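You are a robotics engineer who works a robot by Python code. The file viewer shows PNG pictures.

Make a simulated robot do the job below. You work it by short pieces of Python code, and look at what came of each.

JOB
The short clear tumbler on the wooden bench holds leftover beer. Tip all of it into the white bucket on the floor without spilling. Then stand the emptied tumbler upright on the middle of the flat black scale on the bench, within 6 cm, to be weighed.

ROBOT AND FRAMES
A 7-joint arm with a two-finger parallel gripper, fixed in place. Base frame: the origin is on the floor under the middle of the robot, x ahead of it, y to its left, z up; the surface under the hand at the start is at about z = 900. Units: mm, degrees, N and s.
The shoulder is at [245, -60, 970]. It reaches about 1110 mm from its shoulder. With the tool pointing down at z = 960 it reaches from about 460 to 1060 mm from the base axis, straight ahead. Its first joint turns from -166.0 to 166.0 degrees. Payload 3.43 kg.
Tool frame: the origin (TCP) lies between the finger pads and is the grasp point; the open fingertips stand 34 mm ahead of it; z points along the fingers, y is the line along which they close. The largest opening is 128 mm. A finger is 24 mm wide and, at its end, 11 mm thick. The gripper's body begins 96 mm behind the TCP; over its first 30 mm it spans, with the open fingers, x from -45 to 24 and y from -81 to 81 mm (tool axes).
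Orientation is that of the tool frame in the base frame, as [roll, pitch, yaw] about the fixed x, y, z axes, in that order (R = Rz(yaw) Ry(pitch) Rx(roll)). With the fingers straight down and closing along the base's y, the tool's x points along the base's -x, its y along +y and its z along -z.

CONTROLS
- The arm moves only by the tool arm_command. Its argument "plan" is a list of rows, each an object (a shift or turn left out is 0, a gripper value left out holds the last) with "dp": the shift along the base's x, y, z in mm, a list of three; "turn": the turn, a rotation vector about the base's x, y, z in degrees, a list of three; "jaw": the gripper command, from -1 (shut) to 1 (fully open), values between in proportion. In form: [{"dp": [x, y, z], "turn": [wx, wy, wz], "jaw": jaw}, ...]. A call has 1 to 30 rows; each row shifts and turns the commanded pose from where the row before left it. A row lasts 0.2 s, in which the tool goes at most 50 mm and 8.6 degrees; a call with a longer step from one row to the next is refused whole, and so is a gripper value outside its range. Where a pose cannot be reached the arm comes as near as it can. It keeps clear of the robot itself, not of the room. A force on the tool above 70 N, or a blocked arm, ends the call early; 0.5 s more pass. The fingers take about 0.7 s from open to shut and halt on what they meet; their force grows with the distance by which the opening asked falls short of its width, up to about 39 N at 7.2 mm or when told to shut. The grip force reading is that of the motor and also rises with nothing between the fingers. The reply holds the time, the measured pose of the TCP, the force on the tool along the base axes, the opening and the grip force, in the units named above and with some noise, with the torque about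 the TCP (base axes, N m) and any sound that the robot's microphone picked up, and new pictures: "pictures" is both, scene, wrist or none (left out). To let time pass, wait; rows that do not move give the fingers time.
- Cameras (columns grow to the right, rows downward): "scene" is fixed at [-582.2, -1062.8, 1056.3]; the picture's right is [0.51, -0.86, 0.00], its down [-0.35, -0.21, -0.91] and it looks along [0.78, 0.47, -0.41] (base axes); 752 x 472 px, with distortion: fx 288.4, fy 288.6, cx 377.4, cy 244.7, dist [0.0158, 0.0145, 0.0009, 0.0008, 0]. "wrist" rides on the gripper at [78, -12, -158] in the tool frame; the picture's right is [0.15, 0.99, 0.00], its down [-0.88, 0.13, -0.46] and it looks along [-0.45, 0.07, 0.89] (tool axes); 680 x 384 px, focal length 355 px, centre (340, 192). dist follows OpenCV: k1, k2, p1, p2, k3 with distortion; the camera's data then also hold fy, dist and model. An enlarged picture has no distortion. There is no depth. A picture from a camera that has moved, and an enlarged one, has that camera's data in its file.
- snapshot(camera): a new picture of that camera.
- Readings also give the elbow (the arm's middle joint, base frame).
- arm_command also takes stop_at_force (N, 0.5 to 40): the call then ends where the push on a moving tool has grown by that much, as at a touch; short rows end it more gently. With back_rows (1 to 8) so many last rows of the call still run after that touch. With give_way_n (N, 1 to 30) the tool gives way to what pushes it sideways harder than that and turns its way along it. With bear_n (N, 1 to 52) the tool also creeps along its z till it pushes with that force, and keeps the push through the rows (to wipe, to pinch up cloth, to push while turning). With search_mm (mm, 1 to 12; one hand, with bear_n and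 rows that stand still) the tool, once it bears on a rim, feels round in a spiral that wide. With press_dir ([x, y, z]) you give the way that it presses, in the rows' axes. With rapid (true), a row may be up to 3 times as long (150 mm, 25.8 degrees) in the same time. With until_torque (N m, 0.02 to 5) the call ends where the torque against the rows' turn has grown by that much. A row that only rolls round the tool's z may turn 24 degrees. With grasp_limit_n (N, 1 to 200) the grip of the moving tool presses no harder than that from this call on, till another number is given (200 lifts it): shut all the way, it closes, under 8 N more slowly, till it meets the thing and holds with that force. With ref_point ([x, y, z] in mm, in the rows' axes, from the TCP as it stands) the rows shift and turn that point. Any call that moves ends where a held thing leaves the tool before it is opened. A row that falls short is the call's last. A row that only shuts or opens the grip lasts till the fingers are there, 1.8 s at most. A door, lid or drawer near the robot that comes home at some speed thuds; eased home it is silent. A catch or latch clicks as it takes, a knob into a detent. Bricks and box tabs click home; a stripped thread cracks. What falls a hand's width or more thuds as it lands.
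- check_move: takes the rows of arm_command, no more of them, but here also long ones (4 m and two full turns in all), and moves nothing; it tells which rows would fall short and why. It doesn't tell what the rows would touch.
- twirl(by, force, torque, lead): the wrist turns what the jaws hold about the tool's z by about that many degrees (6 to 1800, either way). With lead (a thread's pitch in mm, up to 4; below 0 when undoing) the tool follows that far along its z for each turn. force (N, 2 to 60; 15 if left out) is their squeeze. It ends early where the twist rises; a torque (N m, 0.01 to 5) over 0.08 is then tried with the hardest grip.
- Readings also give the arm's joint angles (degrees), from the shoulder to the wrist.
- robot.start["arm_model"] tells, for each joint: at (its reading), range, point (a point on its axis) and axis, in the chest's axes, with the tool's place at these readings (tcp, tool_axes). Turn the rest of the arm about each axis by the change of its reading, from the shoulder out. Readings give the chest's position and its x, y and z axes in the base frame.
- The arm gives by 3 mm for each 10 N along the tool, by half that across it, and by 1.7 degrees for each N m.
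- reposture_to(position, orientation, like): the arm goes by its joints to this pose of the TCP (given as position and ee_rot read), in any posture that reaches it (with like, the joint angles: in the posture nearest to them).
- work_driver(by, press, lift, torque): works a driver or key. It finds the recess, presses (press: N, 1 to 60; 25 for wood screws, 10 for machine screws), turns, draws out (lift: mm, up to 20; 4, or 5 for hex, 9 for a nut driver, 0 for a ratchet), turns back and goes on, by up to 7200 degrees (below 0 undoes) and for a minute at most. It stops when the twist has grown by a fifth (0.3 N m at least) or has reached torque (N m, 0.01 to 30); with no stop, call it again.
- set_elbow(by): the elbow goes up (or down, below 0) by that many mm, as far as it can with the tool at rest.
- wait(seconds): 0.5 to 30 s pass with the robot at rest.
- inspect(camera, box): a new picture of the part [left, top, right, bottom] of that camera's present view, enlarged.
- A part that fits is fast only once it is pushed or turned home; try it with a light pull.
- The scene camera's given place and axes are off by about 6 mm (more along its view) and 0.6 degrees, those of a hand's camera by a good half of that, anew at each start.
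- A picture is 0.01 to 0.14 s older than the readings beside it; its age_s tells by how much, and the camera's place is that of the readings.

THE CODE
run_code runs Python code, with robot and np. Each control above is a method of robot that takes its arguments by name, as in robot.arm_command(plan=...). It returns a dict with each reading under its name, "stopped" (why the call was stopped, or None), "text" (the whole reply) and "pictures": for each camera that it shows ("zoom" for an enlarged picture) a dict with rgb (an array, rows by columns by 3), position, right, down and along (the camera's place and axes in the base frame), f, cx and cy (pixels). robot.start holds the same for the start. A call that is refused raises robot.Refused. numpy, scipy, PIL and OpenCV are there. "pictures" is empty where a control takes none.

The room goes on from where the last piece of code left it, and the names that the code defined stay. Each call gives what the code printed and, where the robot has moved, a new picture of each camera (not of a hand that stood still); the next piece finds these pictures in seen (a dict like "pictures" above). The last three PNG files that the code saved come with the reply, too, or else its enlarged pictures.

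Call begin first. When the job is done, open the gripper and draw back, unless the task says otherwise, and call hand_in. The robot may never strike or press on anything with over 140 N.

Request:
begin()

```text
The code runs in /workdir/runs/start0.
clock: 0.0
position: [607.8, -97.2, 1208.9]
ee_rot: [179.9, -0.1, 179.9]
ft_force: [0.7, -0.1, 0.4]
wrist_torque: [-0.01, 0.02, 0.02]
opening: 128.1
grasp_force: 0.1
joint angles: [5.7, -12.5, -0.4, 102.2, -0.1, 89.6, -6.0]
elbow: [188.4, -56.4, 1422.9]
chest position: [259.5, 0.6, 965.5]
chest axes: [[0.9999, 0.0, -0.0137], [0.0, 1.0, 0.0], [0.0137, 0.0, 0.9999]]
at 0 s; pictures: scene, wrist
```

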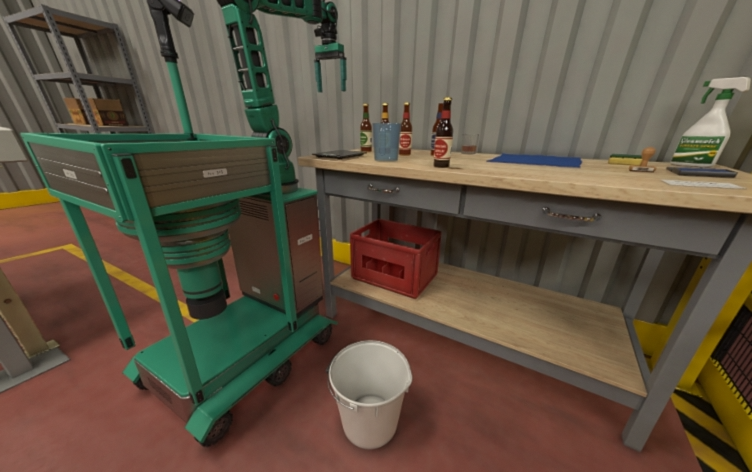

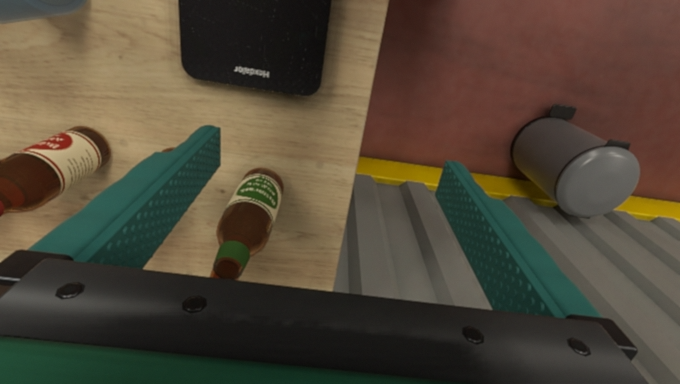

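```python
print(robot.start.keys())
print(robot.start['arm_model'])
for k,v in robot.start['pictures'].items():
    print(k,{a:b for a,b in v.items() if a!='rgb'})
r=robot.inspect(camera='scene',box=[300,70,520,200])
r=robot.inspect(camera='scene',box=[420,110,520,180])
r=robot.inspect(camera='scene',box=[280,310,480,470])
print(r['text'])
```

```text
dict_keys(['stopped', 'text', 'clock', 'position', 'ee_rot', 'ft_force', 'wrist_torque', 'opening', 'grasp_force', 'joint angles', 'elbow', 'chest position', 'chest axes', 'pictures', 'arm_model'])
{'at': [5.69, -12.55, -0.43, 102.2, -0.1, 89.62, -6.03], 'range': [[-164.0, 164.0], [-84.0, 118.0], [-147.0, 147.0], [2.0, 147.0], [-84.0, 84.0], [-115.0, 115.0], [-172.0, 172.0]], 'point': [[-11.2, -60.0, -146.5], [-13.3, -60.0, 3.5], [-44.7, -57.0, 136.5], [-77.8, -54.5, 456.5], [237.4, -88.4, 504.2], [323.2, -97.4, 505.8], [325.0, -97.4, 435.9]], 'axis': [[0.0137, 0.0, -0.9999], [0.0992, 0.9951, 0.0013], [-0.2295, 0.0216, 0.9731], [0.1064, 0.9943, 0.0031], [0.0198, 0.001, -0.9998], [0.1047, 0.9945, 0.003], [0.0263, 0.0003, -0.9997]], 'slides': [False, False, False, False, False, False, False], 'tcp': [329.8, -97.3, 254.9], 'tool_axes': [[-0.9997, -0.0002, -0.0263], [-0.0003, 1.0, 0.0003], [0.0263, 0.0003, -0.9997]]}
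scene {'position': array([ -582.2, -1062.8,  1056.3]), 'right': array([ 0.5119, -0.859 ,  0.    ]), 'down': array([-0.3543, -0.2111, -0.911 ]), 'along': array([ 0.7826,  0.4664, -0.4124]), 'f': 288.4, 'cx': 377.4, 'cy': 244.7, 'fy': 288.6, 'dist': array([0.0158, 0.0145, 0.0009, 0.0008, 0.    ]), 'model': 'radial', 'age_s': 0.046}
wrist {'position': array([ 531.4, -107.9, 1367.2]), 'right': array([-1.471e-01,  9.891e-01,  8.000e-04]), 'down': array([0.8809, 0.1307, 0.455 ]), 'along': array([ 0.4499,  0.0677, -0.8906]), 'f': 355.4, 'cx': 340.0, 'cy': 192.0, 'age_s': 0.038}
3.01 times; it has an f, cx and cy of its own
at 0 s; pictures: 002_zoom.png, 003_zoom.png, 004_zoom.png
```

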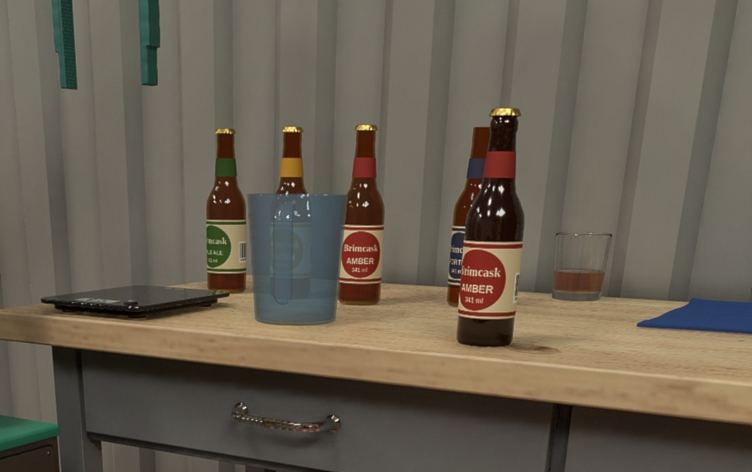

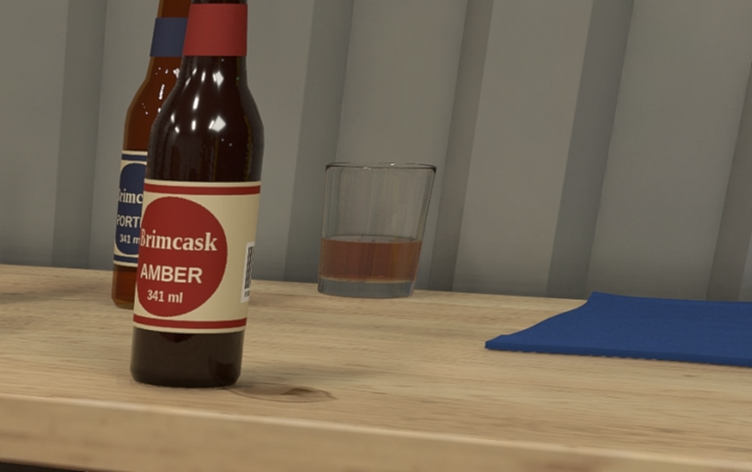

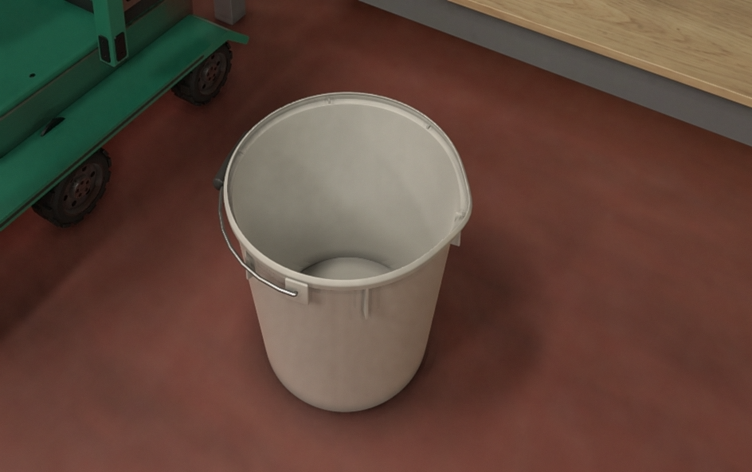

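```python
import cv2
from PIL import Image
from scipy.spatial.transform import Rotation as Rot
np.set_printoptions(precision=1,suppress=True)
def ray(c,u,v):
    fy=c.get('fy',c['f'])
    x=(u-c['cx'])/c['f'];y=(v-c['cy'])/fy
    if c.get('dist') is not None:
        K=np.array([[c['f'],0,c['cx']],[0,fy,c['cy']],[0,0,1.]])
        x,y=cv2.undistortPoints(np.array([[[u,v]]],float),K,np.array(c['dist'],float))[0,0]
    d=x*np.array(c['right'])+y*np.array(c['down'])+np.array(c['along'])
    return np.array(c['position'],float),d/np.linalg.norm(d)
def hit(c,u,v,z):
    o,d=ray(c,u,v);return o+d*(z-o[2])/d[2]
def proj(c,P):
    P=np.atleast_2d(P)-np.array(c['position'])
    x=P@np.array(c['right']);y=P@np.array(c['down']);z=P@np.array(c['along'])
    x=x/z;y=y/z
    if c.get('dist') is not None:
        k1,k2,p1,p2,k3=c['dist'];r2=x*x+y*y;s=1+k1*r2+k2*r2*r2+k3*r2**3
        x,y=x*s+2*p1*x*y+p2*(r2+2*x*x),y*s+p1*(r2+2*y*y)+2*p2*x*y
    return np.c_[x*c['f']+c['cx'],y*c.get('fy',c['f'])+c['cy']]
def tri(rays):
    A=np.zeros((3,3));b=np.zeros(3)
    for o,d in rays:
        M=np.eye(3)-np.outer(d,d);A+=M;b+=M@o
    p=np.linalg.solve(A,b)
    return p,[float(np.linalg.norm(np.cross(p-o,d))) for o,d in rays]
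S=robot.start['pictures']['scene'];W0=robot.start['pictures']['wrist']
for n,p in dict(tumbler=(469,153),amberfront=(441,166),jug=(386,160),amber2=(405,154),green=(366,151),scale=(338,155),benchFL=(298,160),benchFR=(752,200),cloth=(490,161)).items():
    print(n,hit(S,*p,900))
print('bucket base',hit(S,370,425,0))
for z in (250,280,300,330,360): print(z,hit(S,329,372,z),hit(S,412,376,z),hit(S,370,341,z),hit(S,372,406,z))
for n,p in dict(sc1=(183,75),sc2=(320,95),green=(262,190),amber=(88,150),edge=(389,0),edge2=(335,290)).items():
    print(n,hit(W0,*p,900))
```

```text
tumbler [ 751.6 -732.7  900. ]
amberfront [ 360.8 -744.3  900. ]
jug [ 388.2 -521.7  900. ]
amber2 [ 583.3 -505.6  900. ]
green [ 590.8 -302.2  900. ]
scale [ 410.7 -279.2  900. ]
benchFL [ 219.3 -241.2  900. ]
benchFR [  239.7 -1374.6   900. ]
cloth [ 553.1 -859.9  900. ]
bucket base [  13.3 -675.5    0. ]
250 [ -44.6 -549.1  250. ] [  86.  -800.2  250. ] [ 152.  -591.5  250. ] [ -75.7 -741.7  250. ]
280 [ -64.6 -568.3  280. ] [  61.1 -810.   280. ] [ 124.7 -609.1  280. ] [ -94.5 -753.6  280. ]
300 [ -77.9 -581.   300. ] [  44.5 -816.5  300. ] [ 106.5 -620.8  300. ] [-107.1 -761.6  300. ]
330 [ -97.9 -600.1  330. ] [  19.7 -826.3  330. ] [  79.2 -638.3  330. ] [-126.  -773.5  330. ]
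360 [-117.9 -619.2  360. ] [  -5.2 -836.1  360. ] [  51.8 -655.8  360. ] [-144.8 -785.5  360. ]
sc1 [ 632.4 -293.   900. ]
sc2 [ 631.6 -118.8  900. ]
green [ 781.  -186.4  900. ]
amber [ 753.9 -428.8  900. ]
edge [512.4 -53.  900. ]
edge2 [955.7 -53.1 900. ]
at 0 s; pictures: none, as the robot has not moved
```

```python
state={'r':robot.start}
def Rm(r): return Rot.from_euler('xyz',r['ee_rot'],degrees=True)
def cur():
    r=state['r'];return np.array(r['position'],float),Rm(r)
cmd={'p':np.array(robot.start['position'],float),'R':Rm(robot.start)}
def rows_to(p0,R0,p,R,step=40,astep=7):
    dp=np.array(p,float)-p0;rv=(R*R0.inv()).as_rotvec(degrees=True)
    n=int(max(1,np.ceil(np.linalg.norm(dp)/step),np.ceil(np.linalg.norm(rv)/astep)))
    return [{'dp':(dp/n).tolist(),'turn':(rv/n).tolist()} for _ in range(n)]
def show(r):
    print({k:r.get(k) for k in ['clock','position','ee_rot','ft_force','wrist_torque','opening','grasp_force','joint angles','elbow','stopped']})
def run(rows,**k):
    for i in range(0,len(rows),30):
        r=robot.arm_command(plan=rows[i:i+30],**k);state['r']=r
        if r['stopped']: print('STOP',r['text']);break
    return r
def goto(p,R=None,step=40,astep=7,**k):
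    p0,R0=cur()
    if R is None:R=R0
    r=run(rows_to(p0,R0,p,R,step,astep),**k);show(r);return r
DOWN=Rot.from_euler('xyz',[180,0,180],degrees=True)
goto([600,-97,1320],DOWN)
r=goto([600,-350,1320],DOWN,pictures='wrist');W1=r['pictures']['wrist']
Image.fromarray(W1['rgb']).save('w1.png')
r=goto([600,-600,1320],DOWN,pictures='wrist');W2=r['pictures']['wrist']
print(r['text'])
```

```text
{'clock': 2.5, 'position': [599.2, -94.2, 1320.4], 'ee_rot': [179.9, 0.0, 180.0], 'ft_force': [-0.2, 0.0, -0.7], 'wrist_torque': [-0.02, -0.02, 0.01], 'opening': 128.1, 'grasp_force': 0.1, 'joint angles': [22.7, -10.5, 14.8, 83.9, 10.3, 105.7, -18.0], 'elbow': [207.0, -33.5, 1425.0], 'stopped': None}
{'clock': 4.4, 'position': [599.3, -351.3, 1317.7], 'ee_rot': [179.8, 0.0, 179.9], 'ft_force': [0.3, -0.5, -0.4], 'wrist_torque': [0.07, -0.01, -0.02], 'opening': 128.1, 'grasp_force': 0.1, 'joint angles': [38.2, 3.1, -2.7, 70.6, 2.7, 105.8, -43.6], 'elbow': [295.1, -102.5, 1422.8], 'stopped': None}
{'clock': 6.0, 'position': [599.3, -539.4, 1319.2], 'ee_rot': [-179.2, 0.5, -179.9], 'ft_force': [0.7, 0.1, 0.6], 'wrist_torque': [-0.05, 0.0, 0.01], 'opening': 128.1, 'grasp_force': 0.1, 'joint angles': [52.8, 25.9, -3.7, 37.7, 5.5, 115.3, -61.1], 'elbow': [385.1, -251.5, 1360.2], 'stopped': None}
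clock: 6.0
position: [599.3, -539.4, 1319.2]
ee_rot: [-179.2, 0.5, -179.9]
ft_force: [0.7, 0.1, 0.6]
wrist_torque: [-0.05, 0.0, 0.01]
opening: 128.1
grasp_force: 0.1
joint angles: [52.8, 25.9, -3.7, 37.7, 5.5, 115.3, -61.1]
elbow: [385.1, -251.5, 1360.2]
out of reach, approached as far as the arm can: row 6 (row 6: joint 6 at its end (1 is at the shoulder); short by 25.0 mm and 1.0 degrees)
joints allow a turn about the tool's z of: [30.0, -130.0]
chest position: [259.2, 0.6, 965.4]
chest axes: [[0.9999, 0.0, -0.0137], [0.0, 1.0, 0.0], [0.0137, 0.0, 0.9999]]
at 6 s; pictures: scene, wrist, w1.png
```

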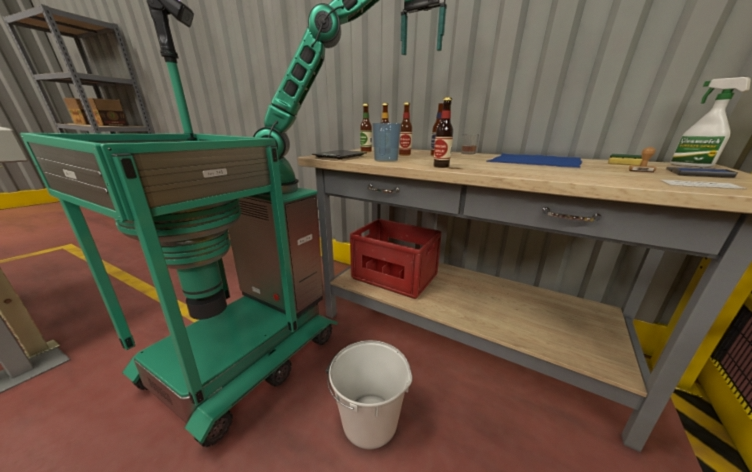

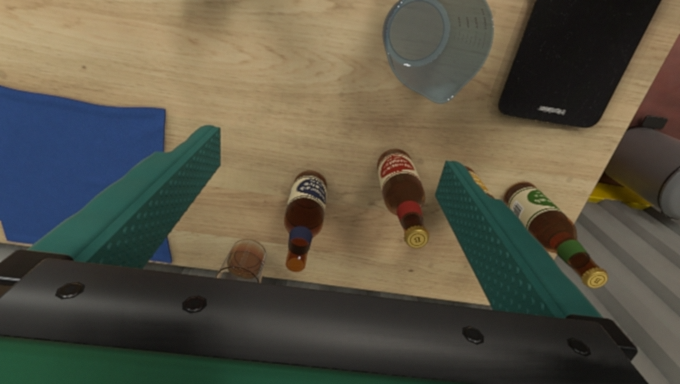

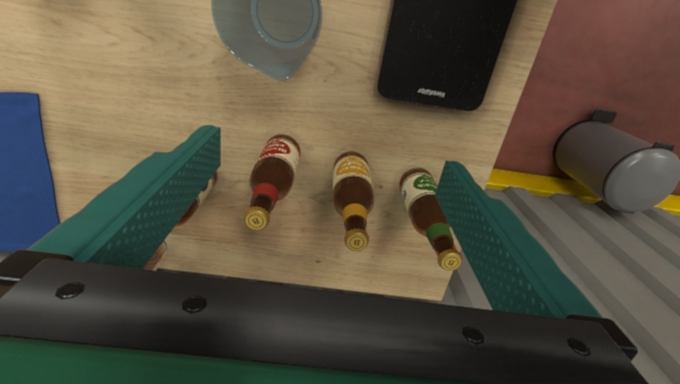

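```python
print('ambercap',tri([ray(W1,256,217),ray(W2,417,238)]),tri([ray(W1,256,217),ray(W2,417,238),ray(S,407,103)]))
print('greencap',tri([ray(W1,449,260),ray(W2,594,277)]),tri([ray(W1,449,260),ray(W2,594,277),ray(S,365,104)]))
print('cloth',tri([ray(W1,39,94),ray(W2,165,109)]))
print('logo',tri([ray(W1,431,93),ray(W2,552,110),ray(W0,252,72)]))
print('tumbler base',tri([ray(W2,247,256),ray(S,469,152)]))
print('porter top',tri([ray(W2,295,263),ray(S,441,103)]))
for n,p in dict(jugbase=(417,30),tumb=(247,256),edge=(360,288),cloth=(165,109),cloth2=(171,263)).items(): print(n,hit(W2,*p,890))
r=robot.inspect(camera='wrist',box=[180,190,340,300])
```

```text
ambercap (array([ 745.8, -427. , 1128.5]), [1.841685291568249, 1.8416852915681143]) (array([ 759.8, -424. , 1104.2]), [7.254844884455986, 6.003966345303819, 4.478003041980872])
greencap (array([ 773.3, -189.9, 1124.7]), [0.1868748503681832, 0.1868748503679921]) (array([ 788.1, -174. , 1102.6]), [4.966828837479772, 4.737738780768943, 2.146460665106791])
cloth (array([ 708.6, -814.6,  907.8]), [0.49607316699169024, 0.4960731669919049])
logo (array([ 614. , -204.5,  916. ]), [2.2819922585586303, 1.647392256062001, 1.3071661961394605])
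tumbler base (array([1007.8, -674.6,  877.7]), [6.3826285229669795, 6.382628522967109])
porter top (array([ 828.3, -563.7, 1100.9]), [4.450004945319572, 4.450004945319498])
jugbase [ 534.8 -436.7  890. ]
tumb [1001.5 -678.   890. ]
edge [1049.7 -432.6  890. ]
cloth [ 715. -823.  890.]
cloth2 [1045.2 -835.5  890. ]
at 6 s; pictures: 009_zoom.png
```

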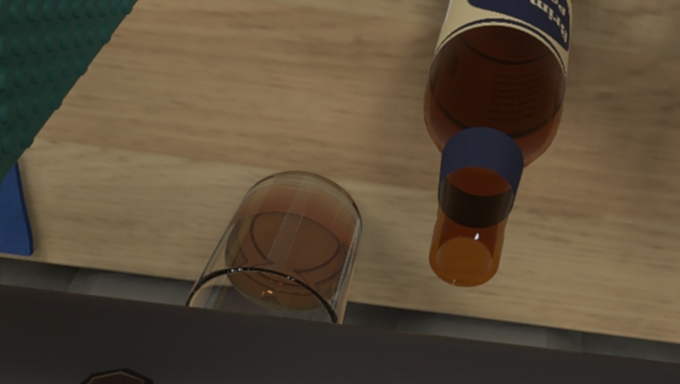

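```python
from scipy.optimize import least_squares
AM=robot.start['arm_model']
Cp=np.array(robot.start['chest position']);CA=np.array(robot.start['chest axes']).T
print(CA)
q0=np.array(AM['at']);lim=np.array(AM['range'])
PT=np.array(AM['point'])@CA.T+Cp;AX=np.array(AM['axis'])@CA.T;AX/=np.linalg.norm(AX,axis=1)[:,None]
T0=CA@np.array(AM['tcp'])+Cp;TA=CA@np.array(AM['tool_axes']).T
print(PT,T0,np.round(TA,3))
def rod(a,t):
    K=np.array([[0,-a[2],a[1]],[a[2],0,-a[0]],[-a[1],a[0],0]]);return np.eye(3)+np.sin(t)*K+(1-np.cos(t))*K@K
def fk(q,allp=False):
    R=np.eye(3);t=np.zeros(3);pts=[]
    for i in range(7):
        pts.append(R@PT[i]+t)
        Ri=rod(AX[i],np.radians(q[i]-q0[i]));ti=PT[i]-Ri@PT[i]
        t=R@ti+t;R=R@Ri
    p=R@T0+t
    if allp:return p,R@TA,np.array(pts)
    return p,R@TA
r=state['r'];p,R=fk(r['joint angles']);print(p,Rot.from_matrix(R).as_euler('xyz',degrees=True),r['position'],r['ee_rot'])
def ik(p,R,qs,w=0.02,m=3):
    Rt=R.as_matrix();qs=np.clip(qs,lim[:,0]+m+.01,lim[:,1]-m-.01)
    def f(q):
        a,b=fk(q);return np.r_[a-p,Rot.from_matrix(b@Rt.T).as_rotvec(degrees=True)*4,w*(q-qs)]
    s=least_squares(f,qs,bounds=(lim[:,0]+m,lim[:,1]-m),max_nfev=60)
    return s.x,np.linalg.norm(s.fun[:6])
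def TR(yaw,pitch):
    # tool pointing along azimuth yaw, pitch degrees below level, camera on the under side
    return Rot.from_euler('z',yaw,degrees=True)*Rot.from_euler('y',-(90-pitch),degrees=True)*DOWN
print(np.round(TR(0,40).as_matrix(),2))
qn=np.array(r['joint angles'])
for yaw in (-40,-20,-10,0,10,20):
  for pit in (30,40,50,60):
    q,e=ik(np.array([985,-675,955.]),TR(yaw,pit),qn);print(yaw,pit,q,round(e,1),fk(q,True)[2][[3,4,5]].round().tolist())
```

```text
[[ 1.  0.  0.]
 [ 0.  1.  0.]
 [-0.  0.  1.]]
[[ 246.3  -59.4  819.2]
 [ 246.2  -59.4  969.2]
 [ 216.7  -56.4 1102.6]
 [ 188.   -53.9 1423. ]
 [ 503.8  -87.8 1466.4]
 [ 589.6  -96.8 1466.8]
 [ 590.4  -96.8 1396.9]] [ 592.8  -96.7 1215.9] [[-1. -0.  0.]
 [-0.  1.  0.]
 [-0.  0. -1.]]
[ 582.1 -537.9 1327.1] [-179.4    1.3 -180. ] [599.3, -539.4, 1319.2] [-179.2, 0.5, -179.9]
[[-0.6 -0.   0.8]
 [ 0.   1.   0. ]
 [-0.8  0.  -0.6]]
-40 30 [47.8 49.7 16.9 69.8  9.2  0.6 -9.7] 0.0 [[506.0, -328.0, 1234.0], [761.0, -487.0, 1123.0], [818.0, -535.0, 1081.0]]
-40 40 [ 46.5  51.5  16.9  60.6  12.2  17.6 -11.3] 0.0 [[517.0, -328.0, 1222.0], [780.0, -497.0, 1150.0], [838.0, -551.0, 1116.0]]
-40 50 [ 44.3  56.1  16.8  46.5  17.4  36.1 -15.5] 0.0 [[541.0, -330.0, 1191.0], [807.0, -508.0, 1169.0], [861.0, -571.0, 1147.0]]
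-40 60 [ 38.9  69.2   6.3  14.9  16.   65.  -14.7] 0.0 [[592.0, -333.0, 1092.0], [837.0, -525.0, 1166.0], [889.0, -594.0, 1172.0]]
-20 30 [ 59.3  53.9  26.1  65.2  -8.2  10.2 -28.3] 0.0 [[461.0, -385.0, 1208.0], [708.0, -567.0, 1111.0], [781.0, -601.0, 1081.0]]
-20 40 [ 55.9  55.   25.   56.4  -2.1  25.5 -27.8] 0.0 [[482.0, -376.0, 1200.0], [734.0, -565.0, 1141.0], [804.0, -609.0, 1116.0]]
-20 50 [ 51.2  58.8  23.7  42.6   5.7  43.  -30.6] 0.0 [[516.0, -368.0, 1172.0], [769.0, -565.0, 1163.0], [833.0, -620.0, 1147.0]]
-20 60 [ 43.8  71.4  11.9  11.1   0.3  69.2 -23. ] 3.3 [[573.0, -361.0, 1076.0], [800.0, -572.0, 1159.0], [864.0, -629.0, 1171.0]]
-10 30 [ 63.1  58.4  31.3  58.7 -14.1  20.  -36.5] 0.0 [[449.0, -412.0, 1178.0], [693.0, -606.0, 1101.0], [771.0, -637.0, 1081.0]]
-10 40 [ 58.9  59.   29.6  50.1  -7.   33.9 -36. ] 0.0 [[475.0, -399.0, 1173.0], [722.0, -600.0, 1133.0], [796.0, -642.0, 1116.0]]
-10 50 [ 52.9  62.8  27.4  35.3   2.1  50.7 -39.1] 0.0 [[516.0, -385.0, 1145.0], [760.0, -593.0, 1156.0], [826.0, -647.0, 1147.0]]
-10 60 [ 45.5  71.8  17.   11.1   0.1  70.4 -33.8] 10.2 [[567.0, -369.0, 1074.0], [788.0, -585.0, 1156.0], [852.0, -643.0, 1167.0]]
0 30 [ 65.   64.5  37.4  48.8 -17.7  33.1 -43.8] 0.0 [[449.0, -434.0, 1136.0], [688.0, -643.0, 1087.0], [768.0, -675.0, 1081.0]]
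0 40 [ 59.9  64.8  35.1  39.6  -9.5  45.7 -44.5] 0.0 [[481.0, -417.0, 1132.0], [718.0, -632.0, 1121.0], [793.0, -675.0, 1116.0]]
0 50 [ 50.9  71.   30.9  17.1   1.6  65.1 -49.4] 0.0 [[542.0, -389.0, 1084.0], [761.0, -616.0, 1142.0], [824.0, -675.0, 1147.0]]
0 60 [ 47.   72.2  21.5  11.1   0.   72.  -44.3] 19.4 [[561.0, -375.0, 1072.0], [778.0, -597.0, 1152.0], [841.0, -655.0, 1163.0]]
10 30 [ 63.4  72.7  45.8  32.7 -17.   51.  -52.4] 0.0 [[471.0, -443.0, 1077.0], [695.0, -672.0, 1072.0], [771.0, -713.0, 1081.0]]
10 40 [ 55.1  75.   43.   15.7  -4.1  65.9 -58.4] 0.0 [[525.0, -411.0, 1058.0], [731.0, -652.0, 1107.0], [796.0, -708.0, 1116.0]]
10 50 [ 50.9  74.2  34.3  11.1   0.   71.1 -57.6] 14.0 [[547.0, -392.0, 1060.0], [753.0, -627.0, 1131.0], [814.0, -688.0, 1141.0]]
10 60 [ 48.2  72.5  25.2  11.    0.   73.8 -54.2] 30.5 [[557.0, -380.0, 1070.0], [770.0, -606.0, 1149.0], [832.0, -665.0, 1160.0]]
20 30 [ 56.6  80.   57.9  11.1  -0.   70.6 -74.5] 10.9 [[525.0, -418.0, 1027.0], [714.0, -673.0, 1071.0], [772.0, -736.0, 1077.0]]
20 40 [ 54.4  77.1  47.7  11.1  -0.   72.1 -70.1] 19.8 [[533.0, -408.0, 1044.0], [728.0, -656.0, 1102.0], [788.0, -718.0, 1110.0]]
20 50 [ 51.9  74.7  37.7  11.    0.   73.9 -66.5] 30.7 [[543.0, -397.0, 1058.0], [745.0, -635.0, 1126.0], [806.0, -696.0, 1136.0]]
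20 60 [ 49.1  72.9  28.   11.    0.   75.9 -63.7] 43.1 [[553.0, -384.0, 1068.0], [764.0, -613.0, 1145.0], [826.0, -672.0, 1156.0]]
at 6 s; pictures: none, as the robot has not moved
```

```python
PT=PT@CA.T;AX=AX@CA.T;T0=CA@T0;TA=CA@TA
r=state['r'];p,R=fk(r['joint angles']);print(p,Rot.from_matrix(R).as_euler('xyz',degrees=True),r['position'],r['ee_rot'])
p0,R0=cur()
rows=rows_to(p0,R0,[800,-660,1230],TR(-10,60))
print(robot.check_move(plan=rows)['text'])
print(ik(np.array([800,-660,1230.]),TR(-10,60),qn))
```

```text
[ 600.2 -537.9 1319. ] [-179.4    0.5 -180. ] [599.3, -539.4, 1319.2] [-179.2, 0.5, -179.9]
every row is in reach
(array([ 56.9,  47.7,  22.9,  16.9,  13.2,  91.9, -48. ]), np.float64(0.013812443829735758))
at 6 s; pictures: scene, wrist
```

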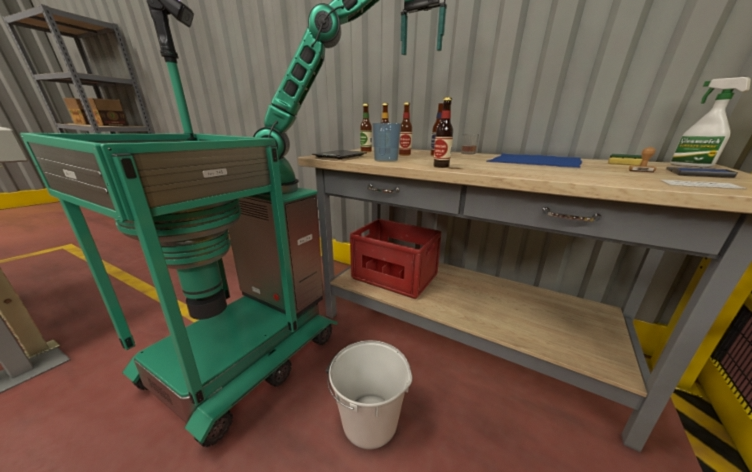

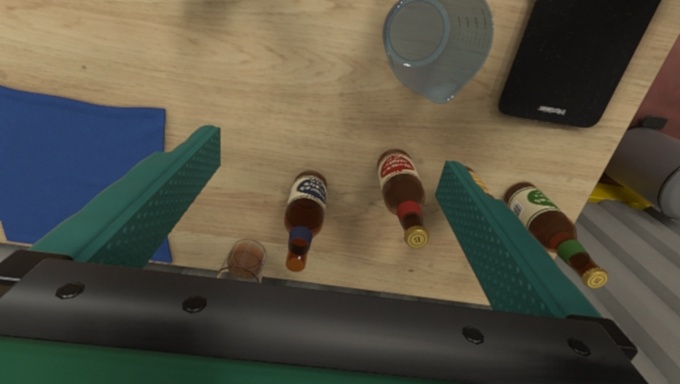

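```python
r=goto([760,-640,1240],TR(-10,65),pictures='wrist');W3=r['pictures']['wrist']
Image.fromarray(W3['rgb']).save('w3.png')
print(proj(W3,[985,-675,950]))
u,v=proj(W3,[985,-675,950])[0]
Z3=robot.inspect(camera='wrist',box=[int(u-85),int(v-60),int(u+85),int(v+60)])['pictures']['zoom']
Image.fromarray(Z3['rgb']).save('z3.png')
```

```text
{'clock': 7.6, 'position': [759.7, -640.0, 1240.4], 'ee_rot': [180.0, 24.7, 170.0], 'ft_force': [-1.0, 0.4, 0.5], 'wrist_torque': [-0.01, -0.02, 0.01], 'opening': 128.1, 'grasp_force': 0.0, 'joint angles': [57.9, 41.2, 20.1, 26.4, 21.7, 93.3, -56.3], 'elbow': [434.4, -328.6, 1283.9], 'stopped': None}
[[335.  132.9]]
at 8 s; pictures: scene, wrist, w3.png, z3.png
```

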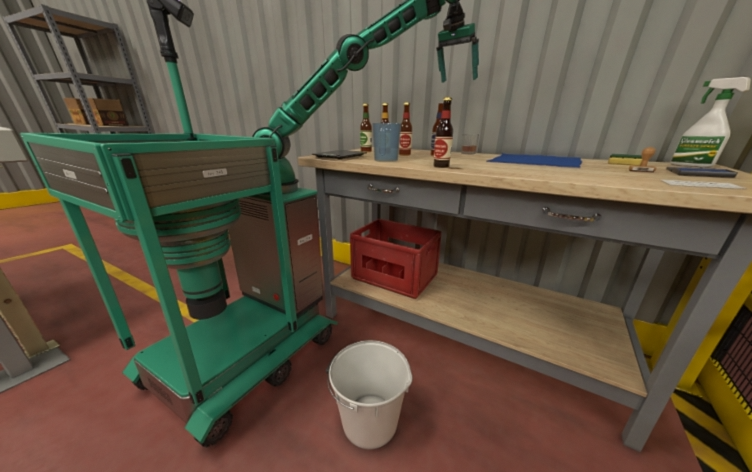

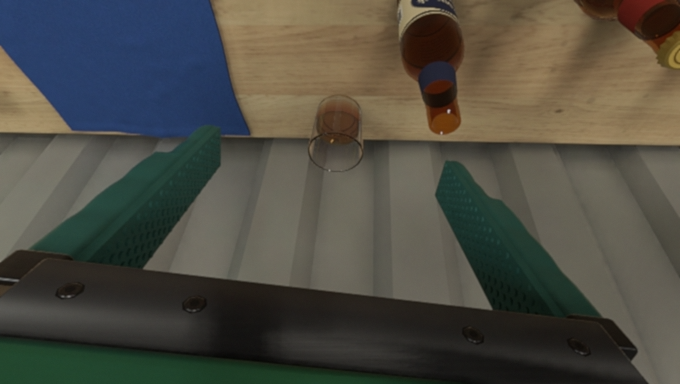

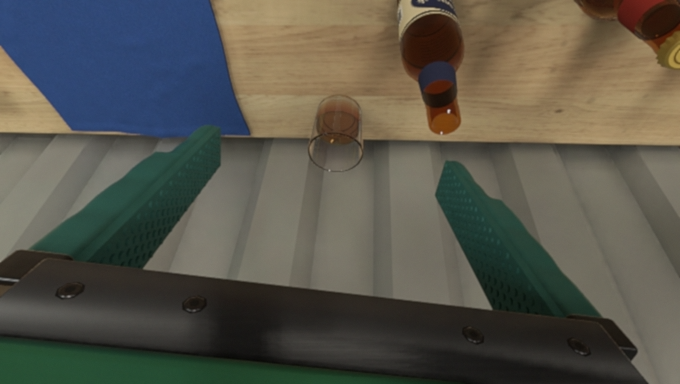

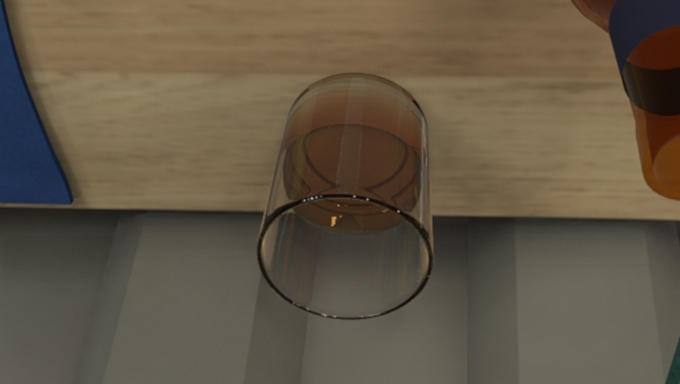

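```python
p0,R0=cur()
rows=rows_to(p0,R0,[700,-770,1200],TR(-10,50))
print(robot.check_move(plan=rows)['text'])
q,e=ik(np.array([700,-770,1200.]),TR(-10,50),np.array(state['r']['joint angles']));print(q,e,fk(q,True)[2])
r=goto([700,-770,1200],TR(-10,50),pictures='wrist');W4=r['pictures']['wrist']
u,v=proj(W4,[985,-675,950])[0];print(u,v)
Z4=robot.inspect(camera='wrist',box=[int(u-85),int(max(0,v-60)),int(u+85),int(max(0,v-60)+120)])['pictures']['zoom']
Image.fromarray(Z4['rgb']).save('z4.png')
```

```text
every row is in reach
[ 74.7  49.6  41.3  24.2  21.8  81.5 -66.3] 0.015720232423372785 [[ 257.5  -59.4  815.7]
 [ 259.5  -59.4  965.7]
 [ 288.2 -159.7 1054. ]
 [ 386.4 -406.3 1235.7]
 [ 520.7 -659.1 1380.1]
 [ 541.1 -742.1 1392.3]
 [ 585.4 -749.8 1338.7]]
{'clock': 8.8, 'position': [701.1, -770.0, 1199.3], 'ee_rot': [179.9, 40.0, 170.2], 'ft_force': [1.0, 0.2, 0.7], 'wrist_torque': [0.03, 0.03, 0.02], 'opening': 128.1, 'grasp_force': 0.1, 'joint angles': [73.3, 50.3, 40.6, 22.0, 25.0, 82.4, -69.4], 'elbow': [377.4, -407.5, 1239.3], 'stopped': None}
431.5221936645323 115.26774358430455
at 9 s; pictures: scene, wrist, z4.png
```

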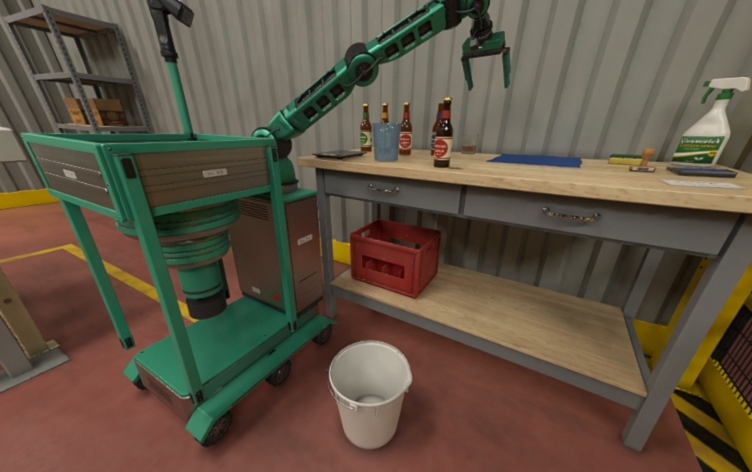

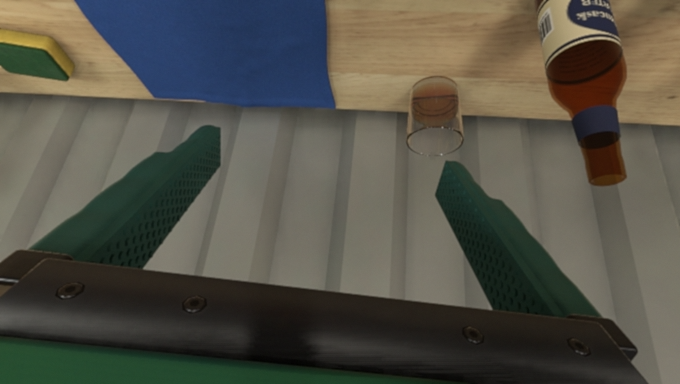

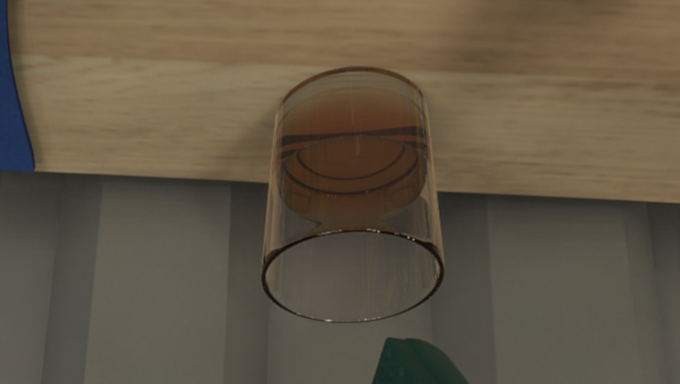

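```python
def fitcirc(obs,x0,fixz=None):
    def f(x):
        z=x[2] if fixz is None else fixz
        out=[]
        th=np.linspace(0,2*np.pi,1440)
        C=np.c_[x[0]+x[3]*np.cos(th),x[1]+x[3]*np.sin(th),np.full_like(th,z)]
        for c,pts in obs:
            for p in pts:
                h=hit(c,p[0],p[1],z);out.append(np.hypot(h[0]-x[0],h[1]-x[1])-x[3])
        return out
    s=least_squares(f,x0);return s.x,np.round(s.fun,1)
rim3=[(258,254),(433,260),(345,194),(346,319),(280,211),(412,217),(283,298),(410,299)]
rim4=[(262,279),(444,271),(355,230),(345,322),(290,246),(420,243),(290,309),(418,303)]
print(fitcirc([(Z3,rim3),(Z4,rim4)],[985,-675,1000,40]))
b3=[(355,73),(290,112),(426,120),(315,84),(398,85)]
b4=[(355,67),(281,103),(423,98),(310,77),(400,76)]
print(fitcirc([(Z3,b3),(Z4,b4)],[985,-675,900,35]))
print(fitcirc([(Z3,b3),(Z4,b4)],[985,-675,900,35],900))
print('portertop',tri([ray(W2,295,263),ray(W3,445,124),ray(W4,607,179)]))
print('cloth corner',tri([ray(W2,171,263),ray(W3,250,134),ray(W4,335,108)]))
print('front amber',tri([ray(S,447,98),ray(S,447,98)]) if 0 else [hit(S,447,98,z) for z in (1108,1112)], hit(S,441,165,886))
for z in (880,885,890): print(z,hit(S,386,159,z),hit(S,441,165,z),hit(S,469,152,z))
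print(proj(S,[[746,-427,1128],[773,-190,1125],[988,-675,900],[535,-437,900]]))
```

```text
(array([ 979.5, -671.2,  998.8,   38.3]), array([-0.8,  1.3,  0.8,  0.1,  0.1,  2.2, -0.2, -0.5,  1.3, -0.7, -1. ,
        0.9, -0.1, -1.7, -0.4, -1.4]))
(array([ 981.4, -671.2,  909.2,   34.3]), array([ 0.8, -0.4,  0.7, -0.2,  1. , -0.5,  0.1, -1. ,  0.4, -1.1]))
(array([ 989.7, -670.7,  900. ,   34.5]), array([ 2.3,  1.8,  0.2,  1.9,  1.5, -2.7, -1.3,  0.1, -2. , -1.9]))
portertop (array([ 810.3, -566.8, 1129.7]), [2.401068570712695, 1.3089782928798834, 1.631056131111362])
cloth corner (array([1024. , -824.1,  913.9]), [0.2305231211267647, 1.2950638210712295, 1.5116880213466473])
front amber [array([ 580. , -669.2, 1108. ]), array([ 669.9, -638.8, 1112. ])] [ 466.5 -708.3  886. ]
880 [ 538.2 -438.   880. ] [ 503.5 -695.8  880. ] [ 963.1 -679.7  880. ]
885 [ 506.4 -455.8  885. ] [ 472.7 -706.2  885. ] [ 919.2 -690.5  885. ]
890 [ 474.6 -473.5  890. ] [ 441.9 -716.6  890. ] [ 875.4 -701.4  890. ]
[[407.1  96. ]
 [366.2  98.4]
 [469.9 147.3]
 [385.5 154.2]]
at 9 s; pictures: none, as the robot has not moved
```

```python
ZH=robot.inspect(camera='scene',box=[400,0,560,100])['pictures']['zoom']
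Image.fromarray(ZH['rgb']).save('zh.png')
ZB=robot.inspect(camera='scene',box=[300,80,490,180])['pictures']['zoom']
Image.fromarray(ZB['rgb']).save('zb.png')
ZA=robot.inspect(camera='scene',box=[240,0,480,170])['pictures']['zoom']
Image.fromarray(ZA['rgb']).save('za.png')
```

```text
at 9 s; pictures: zh.png, zb.png, za.png
```

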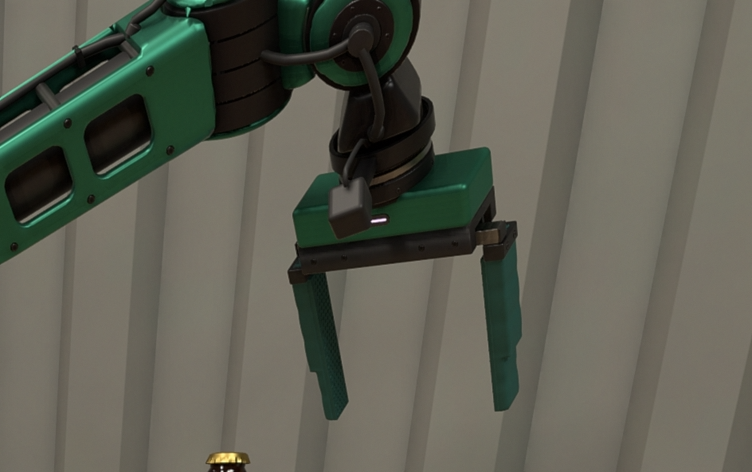

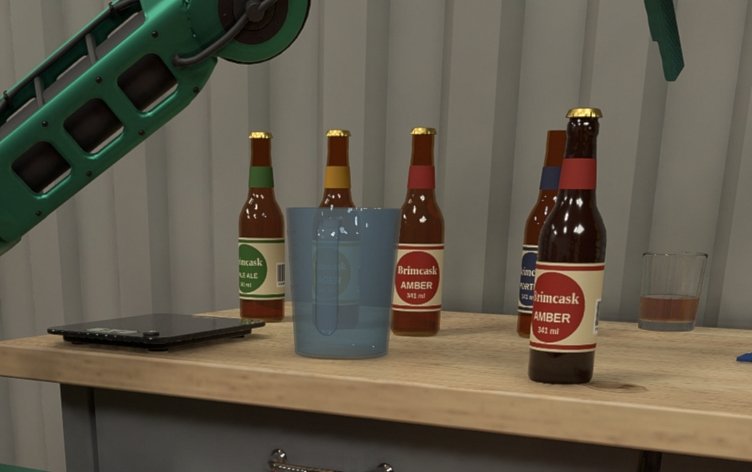

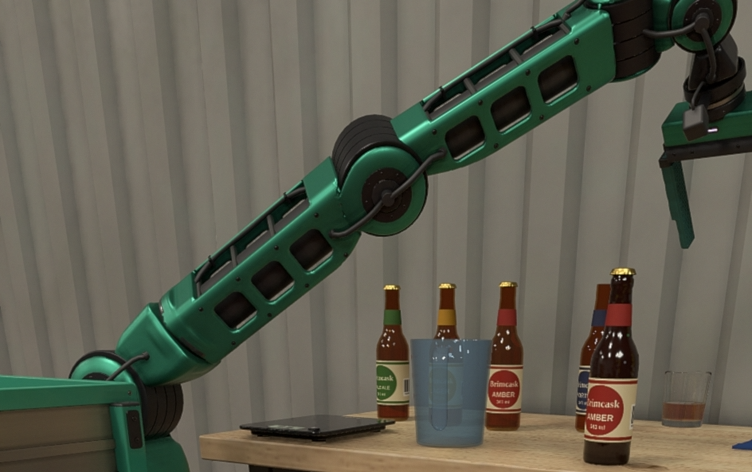

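```python
p,R=cur()
tipL=p+R.apply([0,69,34]);tipR=p+R.apply([0,-69,34])
corr=[(ZB,(260,133),[773.3,-189.9,1127]),(ZB,(423,129),[745.8,-427,1129]),(ZB,(556,131),[810.3,-566.8,1127]),(ZB,(675,254),[979.5,-671.2,998.8]),(ZB,(666,327),[980,-671,907]),(ZH,(335,413),tipL),(ZH,(505,407),tipR)]
def adj(c,x):
    Q=Rot.from_rotvec(x[:3],degrees=True);d=dict(c)
    for k in('right','down','along'):d[k]=Q.apply(np.array(c[k]))
    d['position']=np.array(c['position'])+x[3:];return d
def f(x):
    out=[]
    for c,uv,P in corr:
        o,d=ray(adj(c,x),*uv);out+=list(np.cross(np.array(P)-o,d))
    return np.r_[out,(x[3:]-[14,0,8])*0.3,x[:3]*2]
s=least_squares(f,np.zeros(6));XS=s.x;print(np.round(XS,2),s.fun)
S2=adj(S,XS);ZB2=adj(ZB,XS)
for z in (898,902,906):print(z,'frontamber',hit(ZB2,561,378,z),'jug',hit(ZB2,341,352,z))
# front amber via height 228
fa=hit(ZB2,561,378,902);o,d=ray(ZB2,584,109);t=np.hypot(*(fa-o)[:2])/np.hypot(*d[:2]);print('top',o+d*t)
o,d=ray(ZB2,344,208);t=np.hypot(*(np.array([535,-437,0])-o)[:2])/np.hypot(*d[:2]);print('jug top',o+d*t)
for z in (280,300,330,360): print(z,fitcirc([(S2,[(329,372),(412,378),(370,341),(372,406),(341,349),(402,352),(341,397),(402,396)])],[0,-700,z,130],z))
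print(fitcirc([(S2,[(343,425),(370,448),(398,425),(352,442),(389,441)])],[0,-700,0,100],0))
print('bench front edge',hit(S2,298,160,900),hit(S2,500,178,900),hit(S2,750,200,900))
```

```text
[-0.4 -1.   0.1 17.7  4.8 10.6] [ 0.1 -0.1  0.6 -0.2  0.5 -0.8  0.2 -1.   3.9 -0.6  2.4  0.1  0.4 -2.
 -1.   0.2 -0.3 -1.2  0.   0.9 -1.9  1.1  1.4  0.8 -0.8 -2.   0.1]
898 frontamber [ 554.8 -683.1  898. ] jug [ 590.9 -414.9  898. ]
902 frontamber [ 528.3 -692.   902. ] jug [ 563.5 -430.2  902. ]
906 frontamber [ 501.7 -700.9  906. ] jug [ 536.2 -445.4  906. ]
top [ 527.1 -688.5 1132.7]
jug top [ 538.5 -443.3 1047.2]
280 (array([  60.6, -670.4,  188.1,  139.9]), array([ 0.4,  2.2, -4.6, -3.5,  4.6, -0.4, -0.9,  2.3]))
300 (array([  44.7, -680.3,  300. ,  136.3]), array([ 0.4,  2.1, -4.5, -3.4,  4.4, -0.4, -0.9,  2.2]))
330 (array([  20.9, -695. ,  401.7,  131. ]), array([ 0.4,  2. , -4.3, -3.2,  4.3, -0.4, -0.9,  2.1]))
360 (array([  -2.9, -709.8,  384.9,  125.7]), array([ 0.4,  2. , -4.1, -3.1,  4.1, -0.4, -0.8,  2.1]))
(array([  82. , -658.6, -614.4,  107.1]), array([-0.5, -0.6,  0.3,  1.1, -0.2]))
bench front edge [ 342.7 -130.1  900. ] [ 414.6 -921.   900. ] [  418.  -1426.9   900. ]
at 9 s; pictures: none, as the robot has not moved
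```

```python
G=np.array([980,-671,955.])
OBS={'porter':(810,-567,1130,'b'),'amber':(746,-427,1130,'b'),'yellow':(765,-305,1130,'b'),'green':(773,-190,1130,'b'),'front':(515,-697,1134,'b'),'jug':(537,-440,1050,'j')}
def obs_spheres():
    out=[]
    for n,(x,y,top,k) in OBS.items():
        if k=='b':
            for z in np.arange(920,1045,15):out.append((n,x,y,z,31))
            for z in np.arange(1055,top-8,10):out.append((n,x,y,z,20 if z<1075 else 15))
        else:
            for a in np.arange(0,360,20):
                for z in (950,1000,top-5):out.append((n,x+62*np.cos(np.radians(a)),y+62*np.sin(np.radians(a)),z,6))
    return [o[0] for o in out],np.array([o[1:] for o in out])
ON,OS=obs_spheres()
def body(q):
    p,R,P=fk(q,True);out=[]
    for a,b,r0,r1,n in((P[1],P[3],58,60,'upper'),(P[3],P[4],60,52,'fore'),(P[4],P[5],52,55,'wrist'),(P[5],P[6],55,42,'w2')):
        for t in np.linspace(0,1,12):out.append((n,*(a+(b-a)*t),r0+(r1-r0)*t))
    for y in np.linspace(-68,68,7):
        for x in(-30,10):
            for z in(-110,-145):out.append(('palm',*(p+R@[x,y,z]),20))
    for y in(-72,72):
        for z in np.linspace(-90,24,8):out.append(('finger',*(p+R@[0,y,z]),13))
    out.append(('cam',*(p+R@[84,-12,-168]),28))
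    return [o[0] for o in out],np.array([o[1:] for o in out])
def clear(q,top=3):
    n,B=body(q);D=np.linalg.norm(B[:,None,:3]-OS[None,:,:3],axis=2)-B[:,None,3]-OS[None,:,3]
    res=[]
    for o in OBS:
        m=np.array([k==o for k in ON]);d=D[:,m].min(1);i=d.argmin();res.append((round(d[i]),o,n[i]))
    return sorted(res)[:top]
for yaw in (-10,-5,0,5,10):
  for pit in (30,35,40,45,50):
    for j3 in (15,35):
      qs=np.array([55,60,j3,45,-10,40,-40.])
      q,e=ik(G,TR(yaw,pit),qs);print(yaw,pit,q,round(e,1),fk(q,True)[2][3].round(),clear(q))
```

```text
-10 30 [ 63.4  54.9  26.5  62.8 -19.4  17.4 -32.7] 0.0 [ 456. -403. 1195.] [(-3, 'porter', 'w2'), (41, 'jug', 'fore'), (105, 'amber', 'fore')]
-10 30 [ 66.8  56.4  35.5  63.4 -12.5  18.7 -38.9] 0.0 [ 442. -416. 1187.] [(-3, 'porter', 'w2'), (38, 'jug', 'fore'), (106, 'amber', 'fore')]
-10 35 [ 61.6  54.8  25.6  59.3 -16.5  24.1 -31.6] 0.0 [ 466. -397. 1195.] [(4, 'porter', 'w2'), (51, 'jug', 'fore'), (95, 'amber', 'fore')]
-10 35 [ 64.5  56.   34.   59.9  -9.4  25.  -37.8] 0.0 [ 454. -408. 1189.] [(4, 'porter', 'w2'), (49, 'jug', 'fore'), (96, 'amber', 'fore')]
-10 40 [ 59.5  55.3  24.6  55.  -13.6  31.2 -30.9] 0.0 [ 478. -392. 1191.] [(3, 'porter', 'wrist'), (58, 'jug', 'fore'), (86, 'amber', 'fore')]
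-10 40 [ 62.   56.2  32.3  55.5  -6.4  31.8 -37.2] 0.0 [ 469. -400. 1187.] [(2, 'porter', 'wrist'), (57, 'jug', 'fore'), (86, 'amber', 'fore')]
-10 45 [ 57.3  56.3  23.6  49.7 -10.7  38.8 -30.8] 0.0 [ 493. -387. 1183.] [(1, 'porter', 'wrist'), (61, 'jug', 'fore'), (77, 'amber', 'fore')]
-10 45 [ 59.1  56.9  30.1  50.1  -3.6  39.2 -36.9] 0.0 [ 487. -393. 1181.] [(0, 'porter', 'wrist'), (59, 'jug', 'upper'), (75, 'amber', 'fore')]
-10 50 [ 54.7  58.2  22.2  43.   -7.7  47.1 -31. ] 0.0 [ 511. -383. 1170.] [(1, 'porter', 'wrist'), (47, 'jug', 'upper'), (63, 'amber', 'fore')]
-10 50 [ 55.7  58.5  27.2  43.3  -1.2  47.2 -36.7] 0.0 [ 508. -386. 1169.] [(-1, 'porter', 'wrist'), (46, 'jug', 'upper'), (62, 'amber', 'fore')]
-5 30 [ 64.4  57.5  27.9  58.3 -23.1  23.  -35. ] 0.0 [ 454. -416. 1177.] [(2, 'porter', 'palm'), (34, 'jug', 'fore'), (97, 'front', 'fore')]
-5 30 [ 67.3  58.8  36.3  59.2 -16.1  24.4 -41.3] 0.0 [ 442. -425. 1171.] [(2, 'porter', 'palm'), (31, 'jug', 'fore'), (96, 'front', 'fore')]
-5 35 [ 62.6  57.4  27.   54.9 -20.1  29.3 -34. ] 0.0 [ 465. -409. 1177.] [(7, 'porter', 'palm'), (42, 'jug', 'fore'), (108, 'front', 'fore')]
-5 35 [ 65.1  58.3  34.7  55.7 -12.9  30.4 -40.3] 0.0 [ 455. -417. 1173.] [(7, 'porter', 'palm'), (40, 'jug', 'fore'), (108, 'front', 'fore')]
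-5 40 [ 60.5  57.8  26.1  50.6 -17.   36.2 -33.5] 0.0 [ 478. -403. 1174.] [(13, 'porter', 'palm'), (47, 'jug', 'fore'), (98, 'amber', 'fore')]
-5 40 [ 62.5  58.4  32.9  51.3  -9.9  36.9 -39.7] 0.0 [ 470. -409. 1172.] [(13, 'porter', 'palm'), (47, 'jug', 'fore'), (98, 'amber', 'fore')]
-5 45 [ 58.1  58.9  25.1  45.2 -13.7  43.6 -33.5] 0.0 [ 494. -398. 1166.] [(16, 'porter', 'wrist'), (44, 'jug', 'upper'), (85, 'amber', 'fore')]
-5 45 [ 59.5  59.2  30.7  45.9  -7.   43.9 -39.4] 0.0 [ 489. -401. 1166.] [(14, 'porter', 'wrist'), (43, 'jug', 'upper'), (84, 'amber', 'fore')]
-5 50 [ 55.3  60.8  23.9  38.2 -10.3  51.7 -34.1] 0.0 [ 513. -392. 1152.] [(12, 'porter', 'wrist'), (29, 'jug', 'upper'), (71, 'amber', 'fore')]
-5 50 [ 56.   60.8  27.8  38.7  -4.4  51.8 -39.2] 0.0 [ 511. -393. 1153.] [(10, 'porter', 'wrist'), (29, 'jug', 'upper'), (68, 'amber', 'fore')]
0 30 [ 65.1  60.7  29.8  52.8 -26.3  29.4 -37. ] 0.0 [ 455. -427. 1155.] [(3, 'porter', 'palm'), (22, 'jug', 'fore'), (81, 'front', 'fore')]
0 30 [ 67.5  61.6  37.4  54.  -19.3  30.8 -43.3] 0.0 [ 445. -435. 1151.] [(3, 'porter', 'palm'), (21, 'jug', 'fore'), (81, 'front', 'fore')]
0 35 [ 63.3  60.5  29.   49.4 -23.1  35.4 -36.3] 0.0 [ 467. -421. 1156.] [(7, 'porter', 'palm'), (30, 'jug', 'fore'), (95, 'front', 'fore')]
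0 35 [ 65.2  61.1  35.8  50.5 -16.1  36.5 -42.5] 0.0 [ 458. -426. 1154.] [(7, 'porter', 'palm'), (29, 'jug', 'fore'), (96, 'front', 'fore')]
0 40 [ 61.1  60.9  28.2  45.1 -19.7  42.  -36.2] 0.0 [ 480. -414. 1152.] [(13, 'porter', 'palm'), (31, 'jug', 'upper'), (107, 'amber', 'fore')]
0 40 [ 62.6  61.2  34.   46.1 -12.9  42.7 -42.1] 0.0 [ 474. -418. 1152.] [(13, 'porter', 'palm'), (32, 'jug', 'upper'), (107, 'amber', 'fore')]
0 45 [ 58.6  62.   27.4  39.5 -15.9  49.3 -36.7] 0.0 [ 497. -408. 1144.] [(20, 'porter', 'palm'), (22, 'jug', 'upper'), (93, 'amber', 'fore')]
0 45 [ 59.5  62.   31.7  40.4  -9.9  49.5 -42. ] 0.0 [ 494. -409. 1145.] [(20, 'porter', 'palm'), (23, 'jug', 'upper'), (91, 'amber', 'fore')]
0 50 [ 55.5  64.1  26.4  31.7 -11.6  57.6 -38. ] 0.0 [ 518. -400. 1128.] [(5, 'jug', 'upper'), (22, 'porter', 'wrist'), (73, 'amber', 'fore')]
0 50 [ 55.8  63.9  29.   32.4  -7.   57.6 -42.1] 0.0 [ 517. -400. 1130.] [(7, 'jug', 'upper'), (20, 'porter', 'wrist'), (71, 'amber', 'fore')]
5 30 [ 65.5  64.5  32.8  46.1 -28.8  36.9 -39. ] 0.0 [ 459. -438. 1127.] [(5, 'jug', 'fore'), (8, 'porter', 'palm'), (66, 'front', 'fore')]
5 30 [ 67.2  65.   39.1  47.6 -22.   38.1 -45.1] 0.0 [ 451. -442. 1127.] [(6, 'jug', 'fore'), (8, 'porter', 'palm'), (67, 'front', 'fore')]
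5 35 [ 63.5  64.3  32.2  42.6 -25.1  42.7 -38.9] 0.0 [ 471. -431. 1129.] [(11, 'jug', 'fore'), (11, 'porter', 'palm'), (83, 'front', 'fore')]
5 35 [ 64.9  64.5  37.5  44.1 -18.6  43.5 -44.7] 0.0 [ 465. -434. 1130.] [(11, 'porter', 'palm'), (12, 'jug', 'fore'), (86, 'front', 'fore')]
5 40 [ 61.3  64.7  31.6  38.1 -21.1  49.2 -39.5] 0.0 [ 486. -423. 1125.] [(5, 'jug', 'upper'), (15, 'porter', 'palm'), (101, 'front', 'fore')]
5 40 [ 62.2  64.6  35.7  39.4 -15.2  49.5 -44.7] 0.0 [ 482. -425. 1128.] [(8, 'jug', 'upper'), (15, 'porter', 'palm'), (103, 'front', 'fore')]
5 45 [ 58.4  65.9  30.9  32.  -16.3  56.5 -41. ] 0.0 [ 505. -415. 1116.] [(-5, 'jug', 'upper'), (21, 'porter', 'palm'), (95, 'amber', 'fore')]
5 45 [ 58.9  65.6  33.6  33.  -11.7  56.4 -45.2] 0.0 [ 503. -415. 1119.] [(-3, 'jug', 'upper'), (21, 'porter', 'palm'), (93, 'amber', 'fore')]
5 50 [ 54.5  68.8  30.3  22.   -9.5  65.7 -44.7] 0.0 [ 533. -403. 1094.] [(-26, 'jug', 'upper'), (27, 'porter', 'wrist'), (70, 'amber', 'fore')]
5 50 [ 54.6  68.5  31.3  22.6  -7.1  65.5 -46.9] 0.0 [ 532. -403. 1096.] [(-24, 'jug', 'upper'), (26, 'porter', 'wrist'), (69, 'amber', 'fore')]
10 30 [ 65.2  69.2  37.9  37.7 -29.1  46.3 -42.2] 0.0 [ 468. -446. 1094.] [(-20, 'jug', 'fore'), (16, 'porter', 'palm'), (56, 'front', 'fore')]
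10 30 [ 66.3  69.1  42.2  39.5 -23.4  46.9 -47.5] 0.0 [ 462. -448. 1097.] [(-17, 'jug', 'fore'), (16, 'porter', 'palm'), (58, 'front', 'fore')]
10 35 [ 63.1  68.9  37.4  34.1 -24.6  51.9 -43.2] 0.0 [ 481. -438. 1096.] [(-20, 'jug', 'upper'), (18, 'porter', 'palm'), (74, 'front', 'fore')]
10 35 [ 63.9  68.6  40.7  35.7 -19.6  52.1 -47.8] 0.0 [ 477. -439. 1099.] [(-16, 'jug', 'upper'), (18, 'porter', 'palm'), (76, 'front', 'fore')]
10 40 [ 60.5  69.3  36.9  29.1 -19.3  58.3 -45.2] 0.0 [ 499. -428. 1092.] [(-28, 'jug', 'upper'), (20, 'porter', 'palm'), (94, 'front', 'fore')]
10 40 [ 60.9  68.9  39.   30.3 -15.4  58.1 -48.7] 0.0 [ 496. -428. 1096.] [(-24, 'jug', 'upper'), (20, 'porter', 'palm'), (96, 'front', 'fore')]
10 45 [ 56.6  71.   36.5  20.8 -11.4  66.3 -49.7] 0.0 [ 525. -415. 1079.] [(-41, 'jug', 'upper'), (25, 'porter', 'palm'), (81, 'amber', 'fore')]
10 45 [ 56.8  70.7  37.3  21.5  -9.5  66.  -51.5] 0.0 [ 524. -415. 1081.] [(-39, 'jug', 'upper'), (25, 'porter', 'palm'), (81, 'amber', 'fore')]
10 50 [ 51.9  73.2  35.2  11.2  -0.2  73.6 -57.8] 4.4 [ 555. -396. 1061.] [(-50, 'jug', 'upper'), (18, 'porter', 'fore'), (50, 'amber', 'fore')]
10 50 [ 51.9  73.2  35.2  11.2  -0.1  73.6 -57.8] 4.4 [ 555. -396. 1061.] [(-50, 'jug', 'upper'), (18, 'porter', 'fore'), (50, 'amber', 'fore')]
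at 9 s; pictures: none, as the robot has not moved
```

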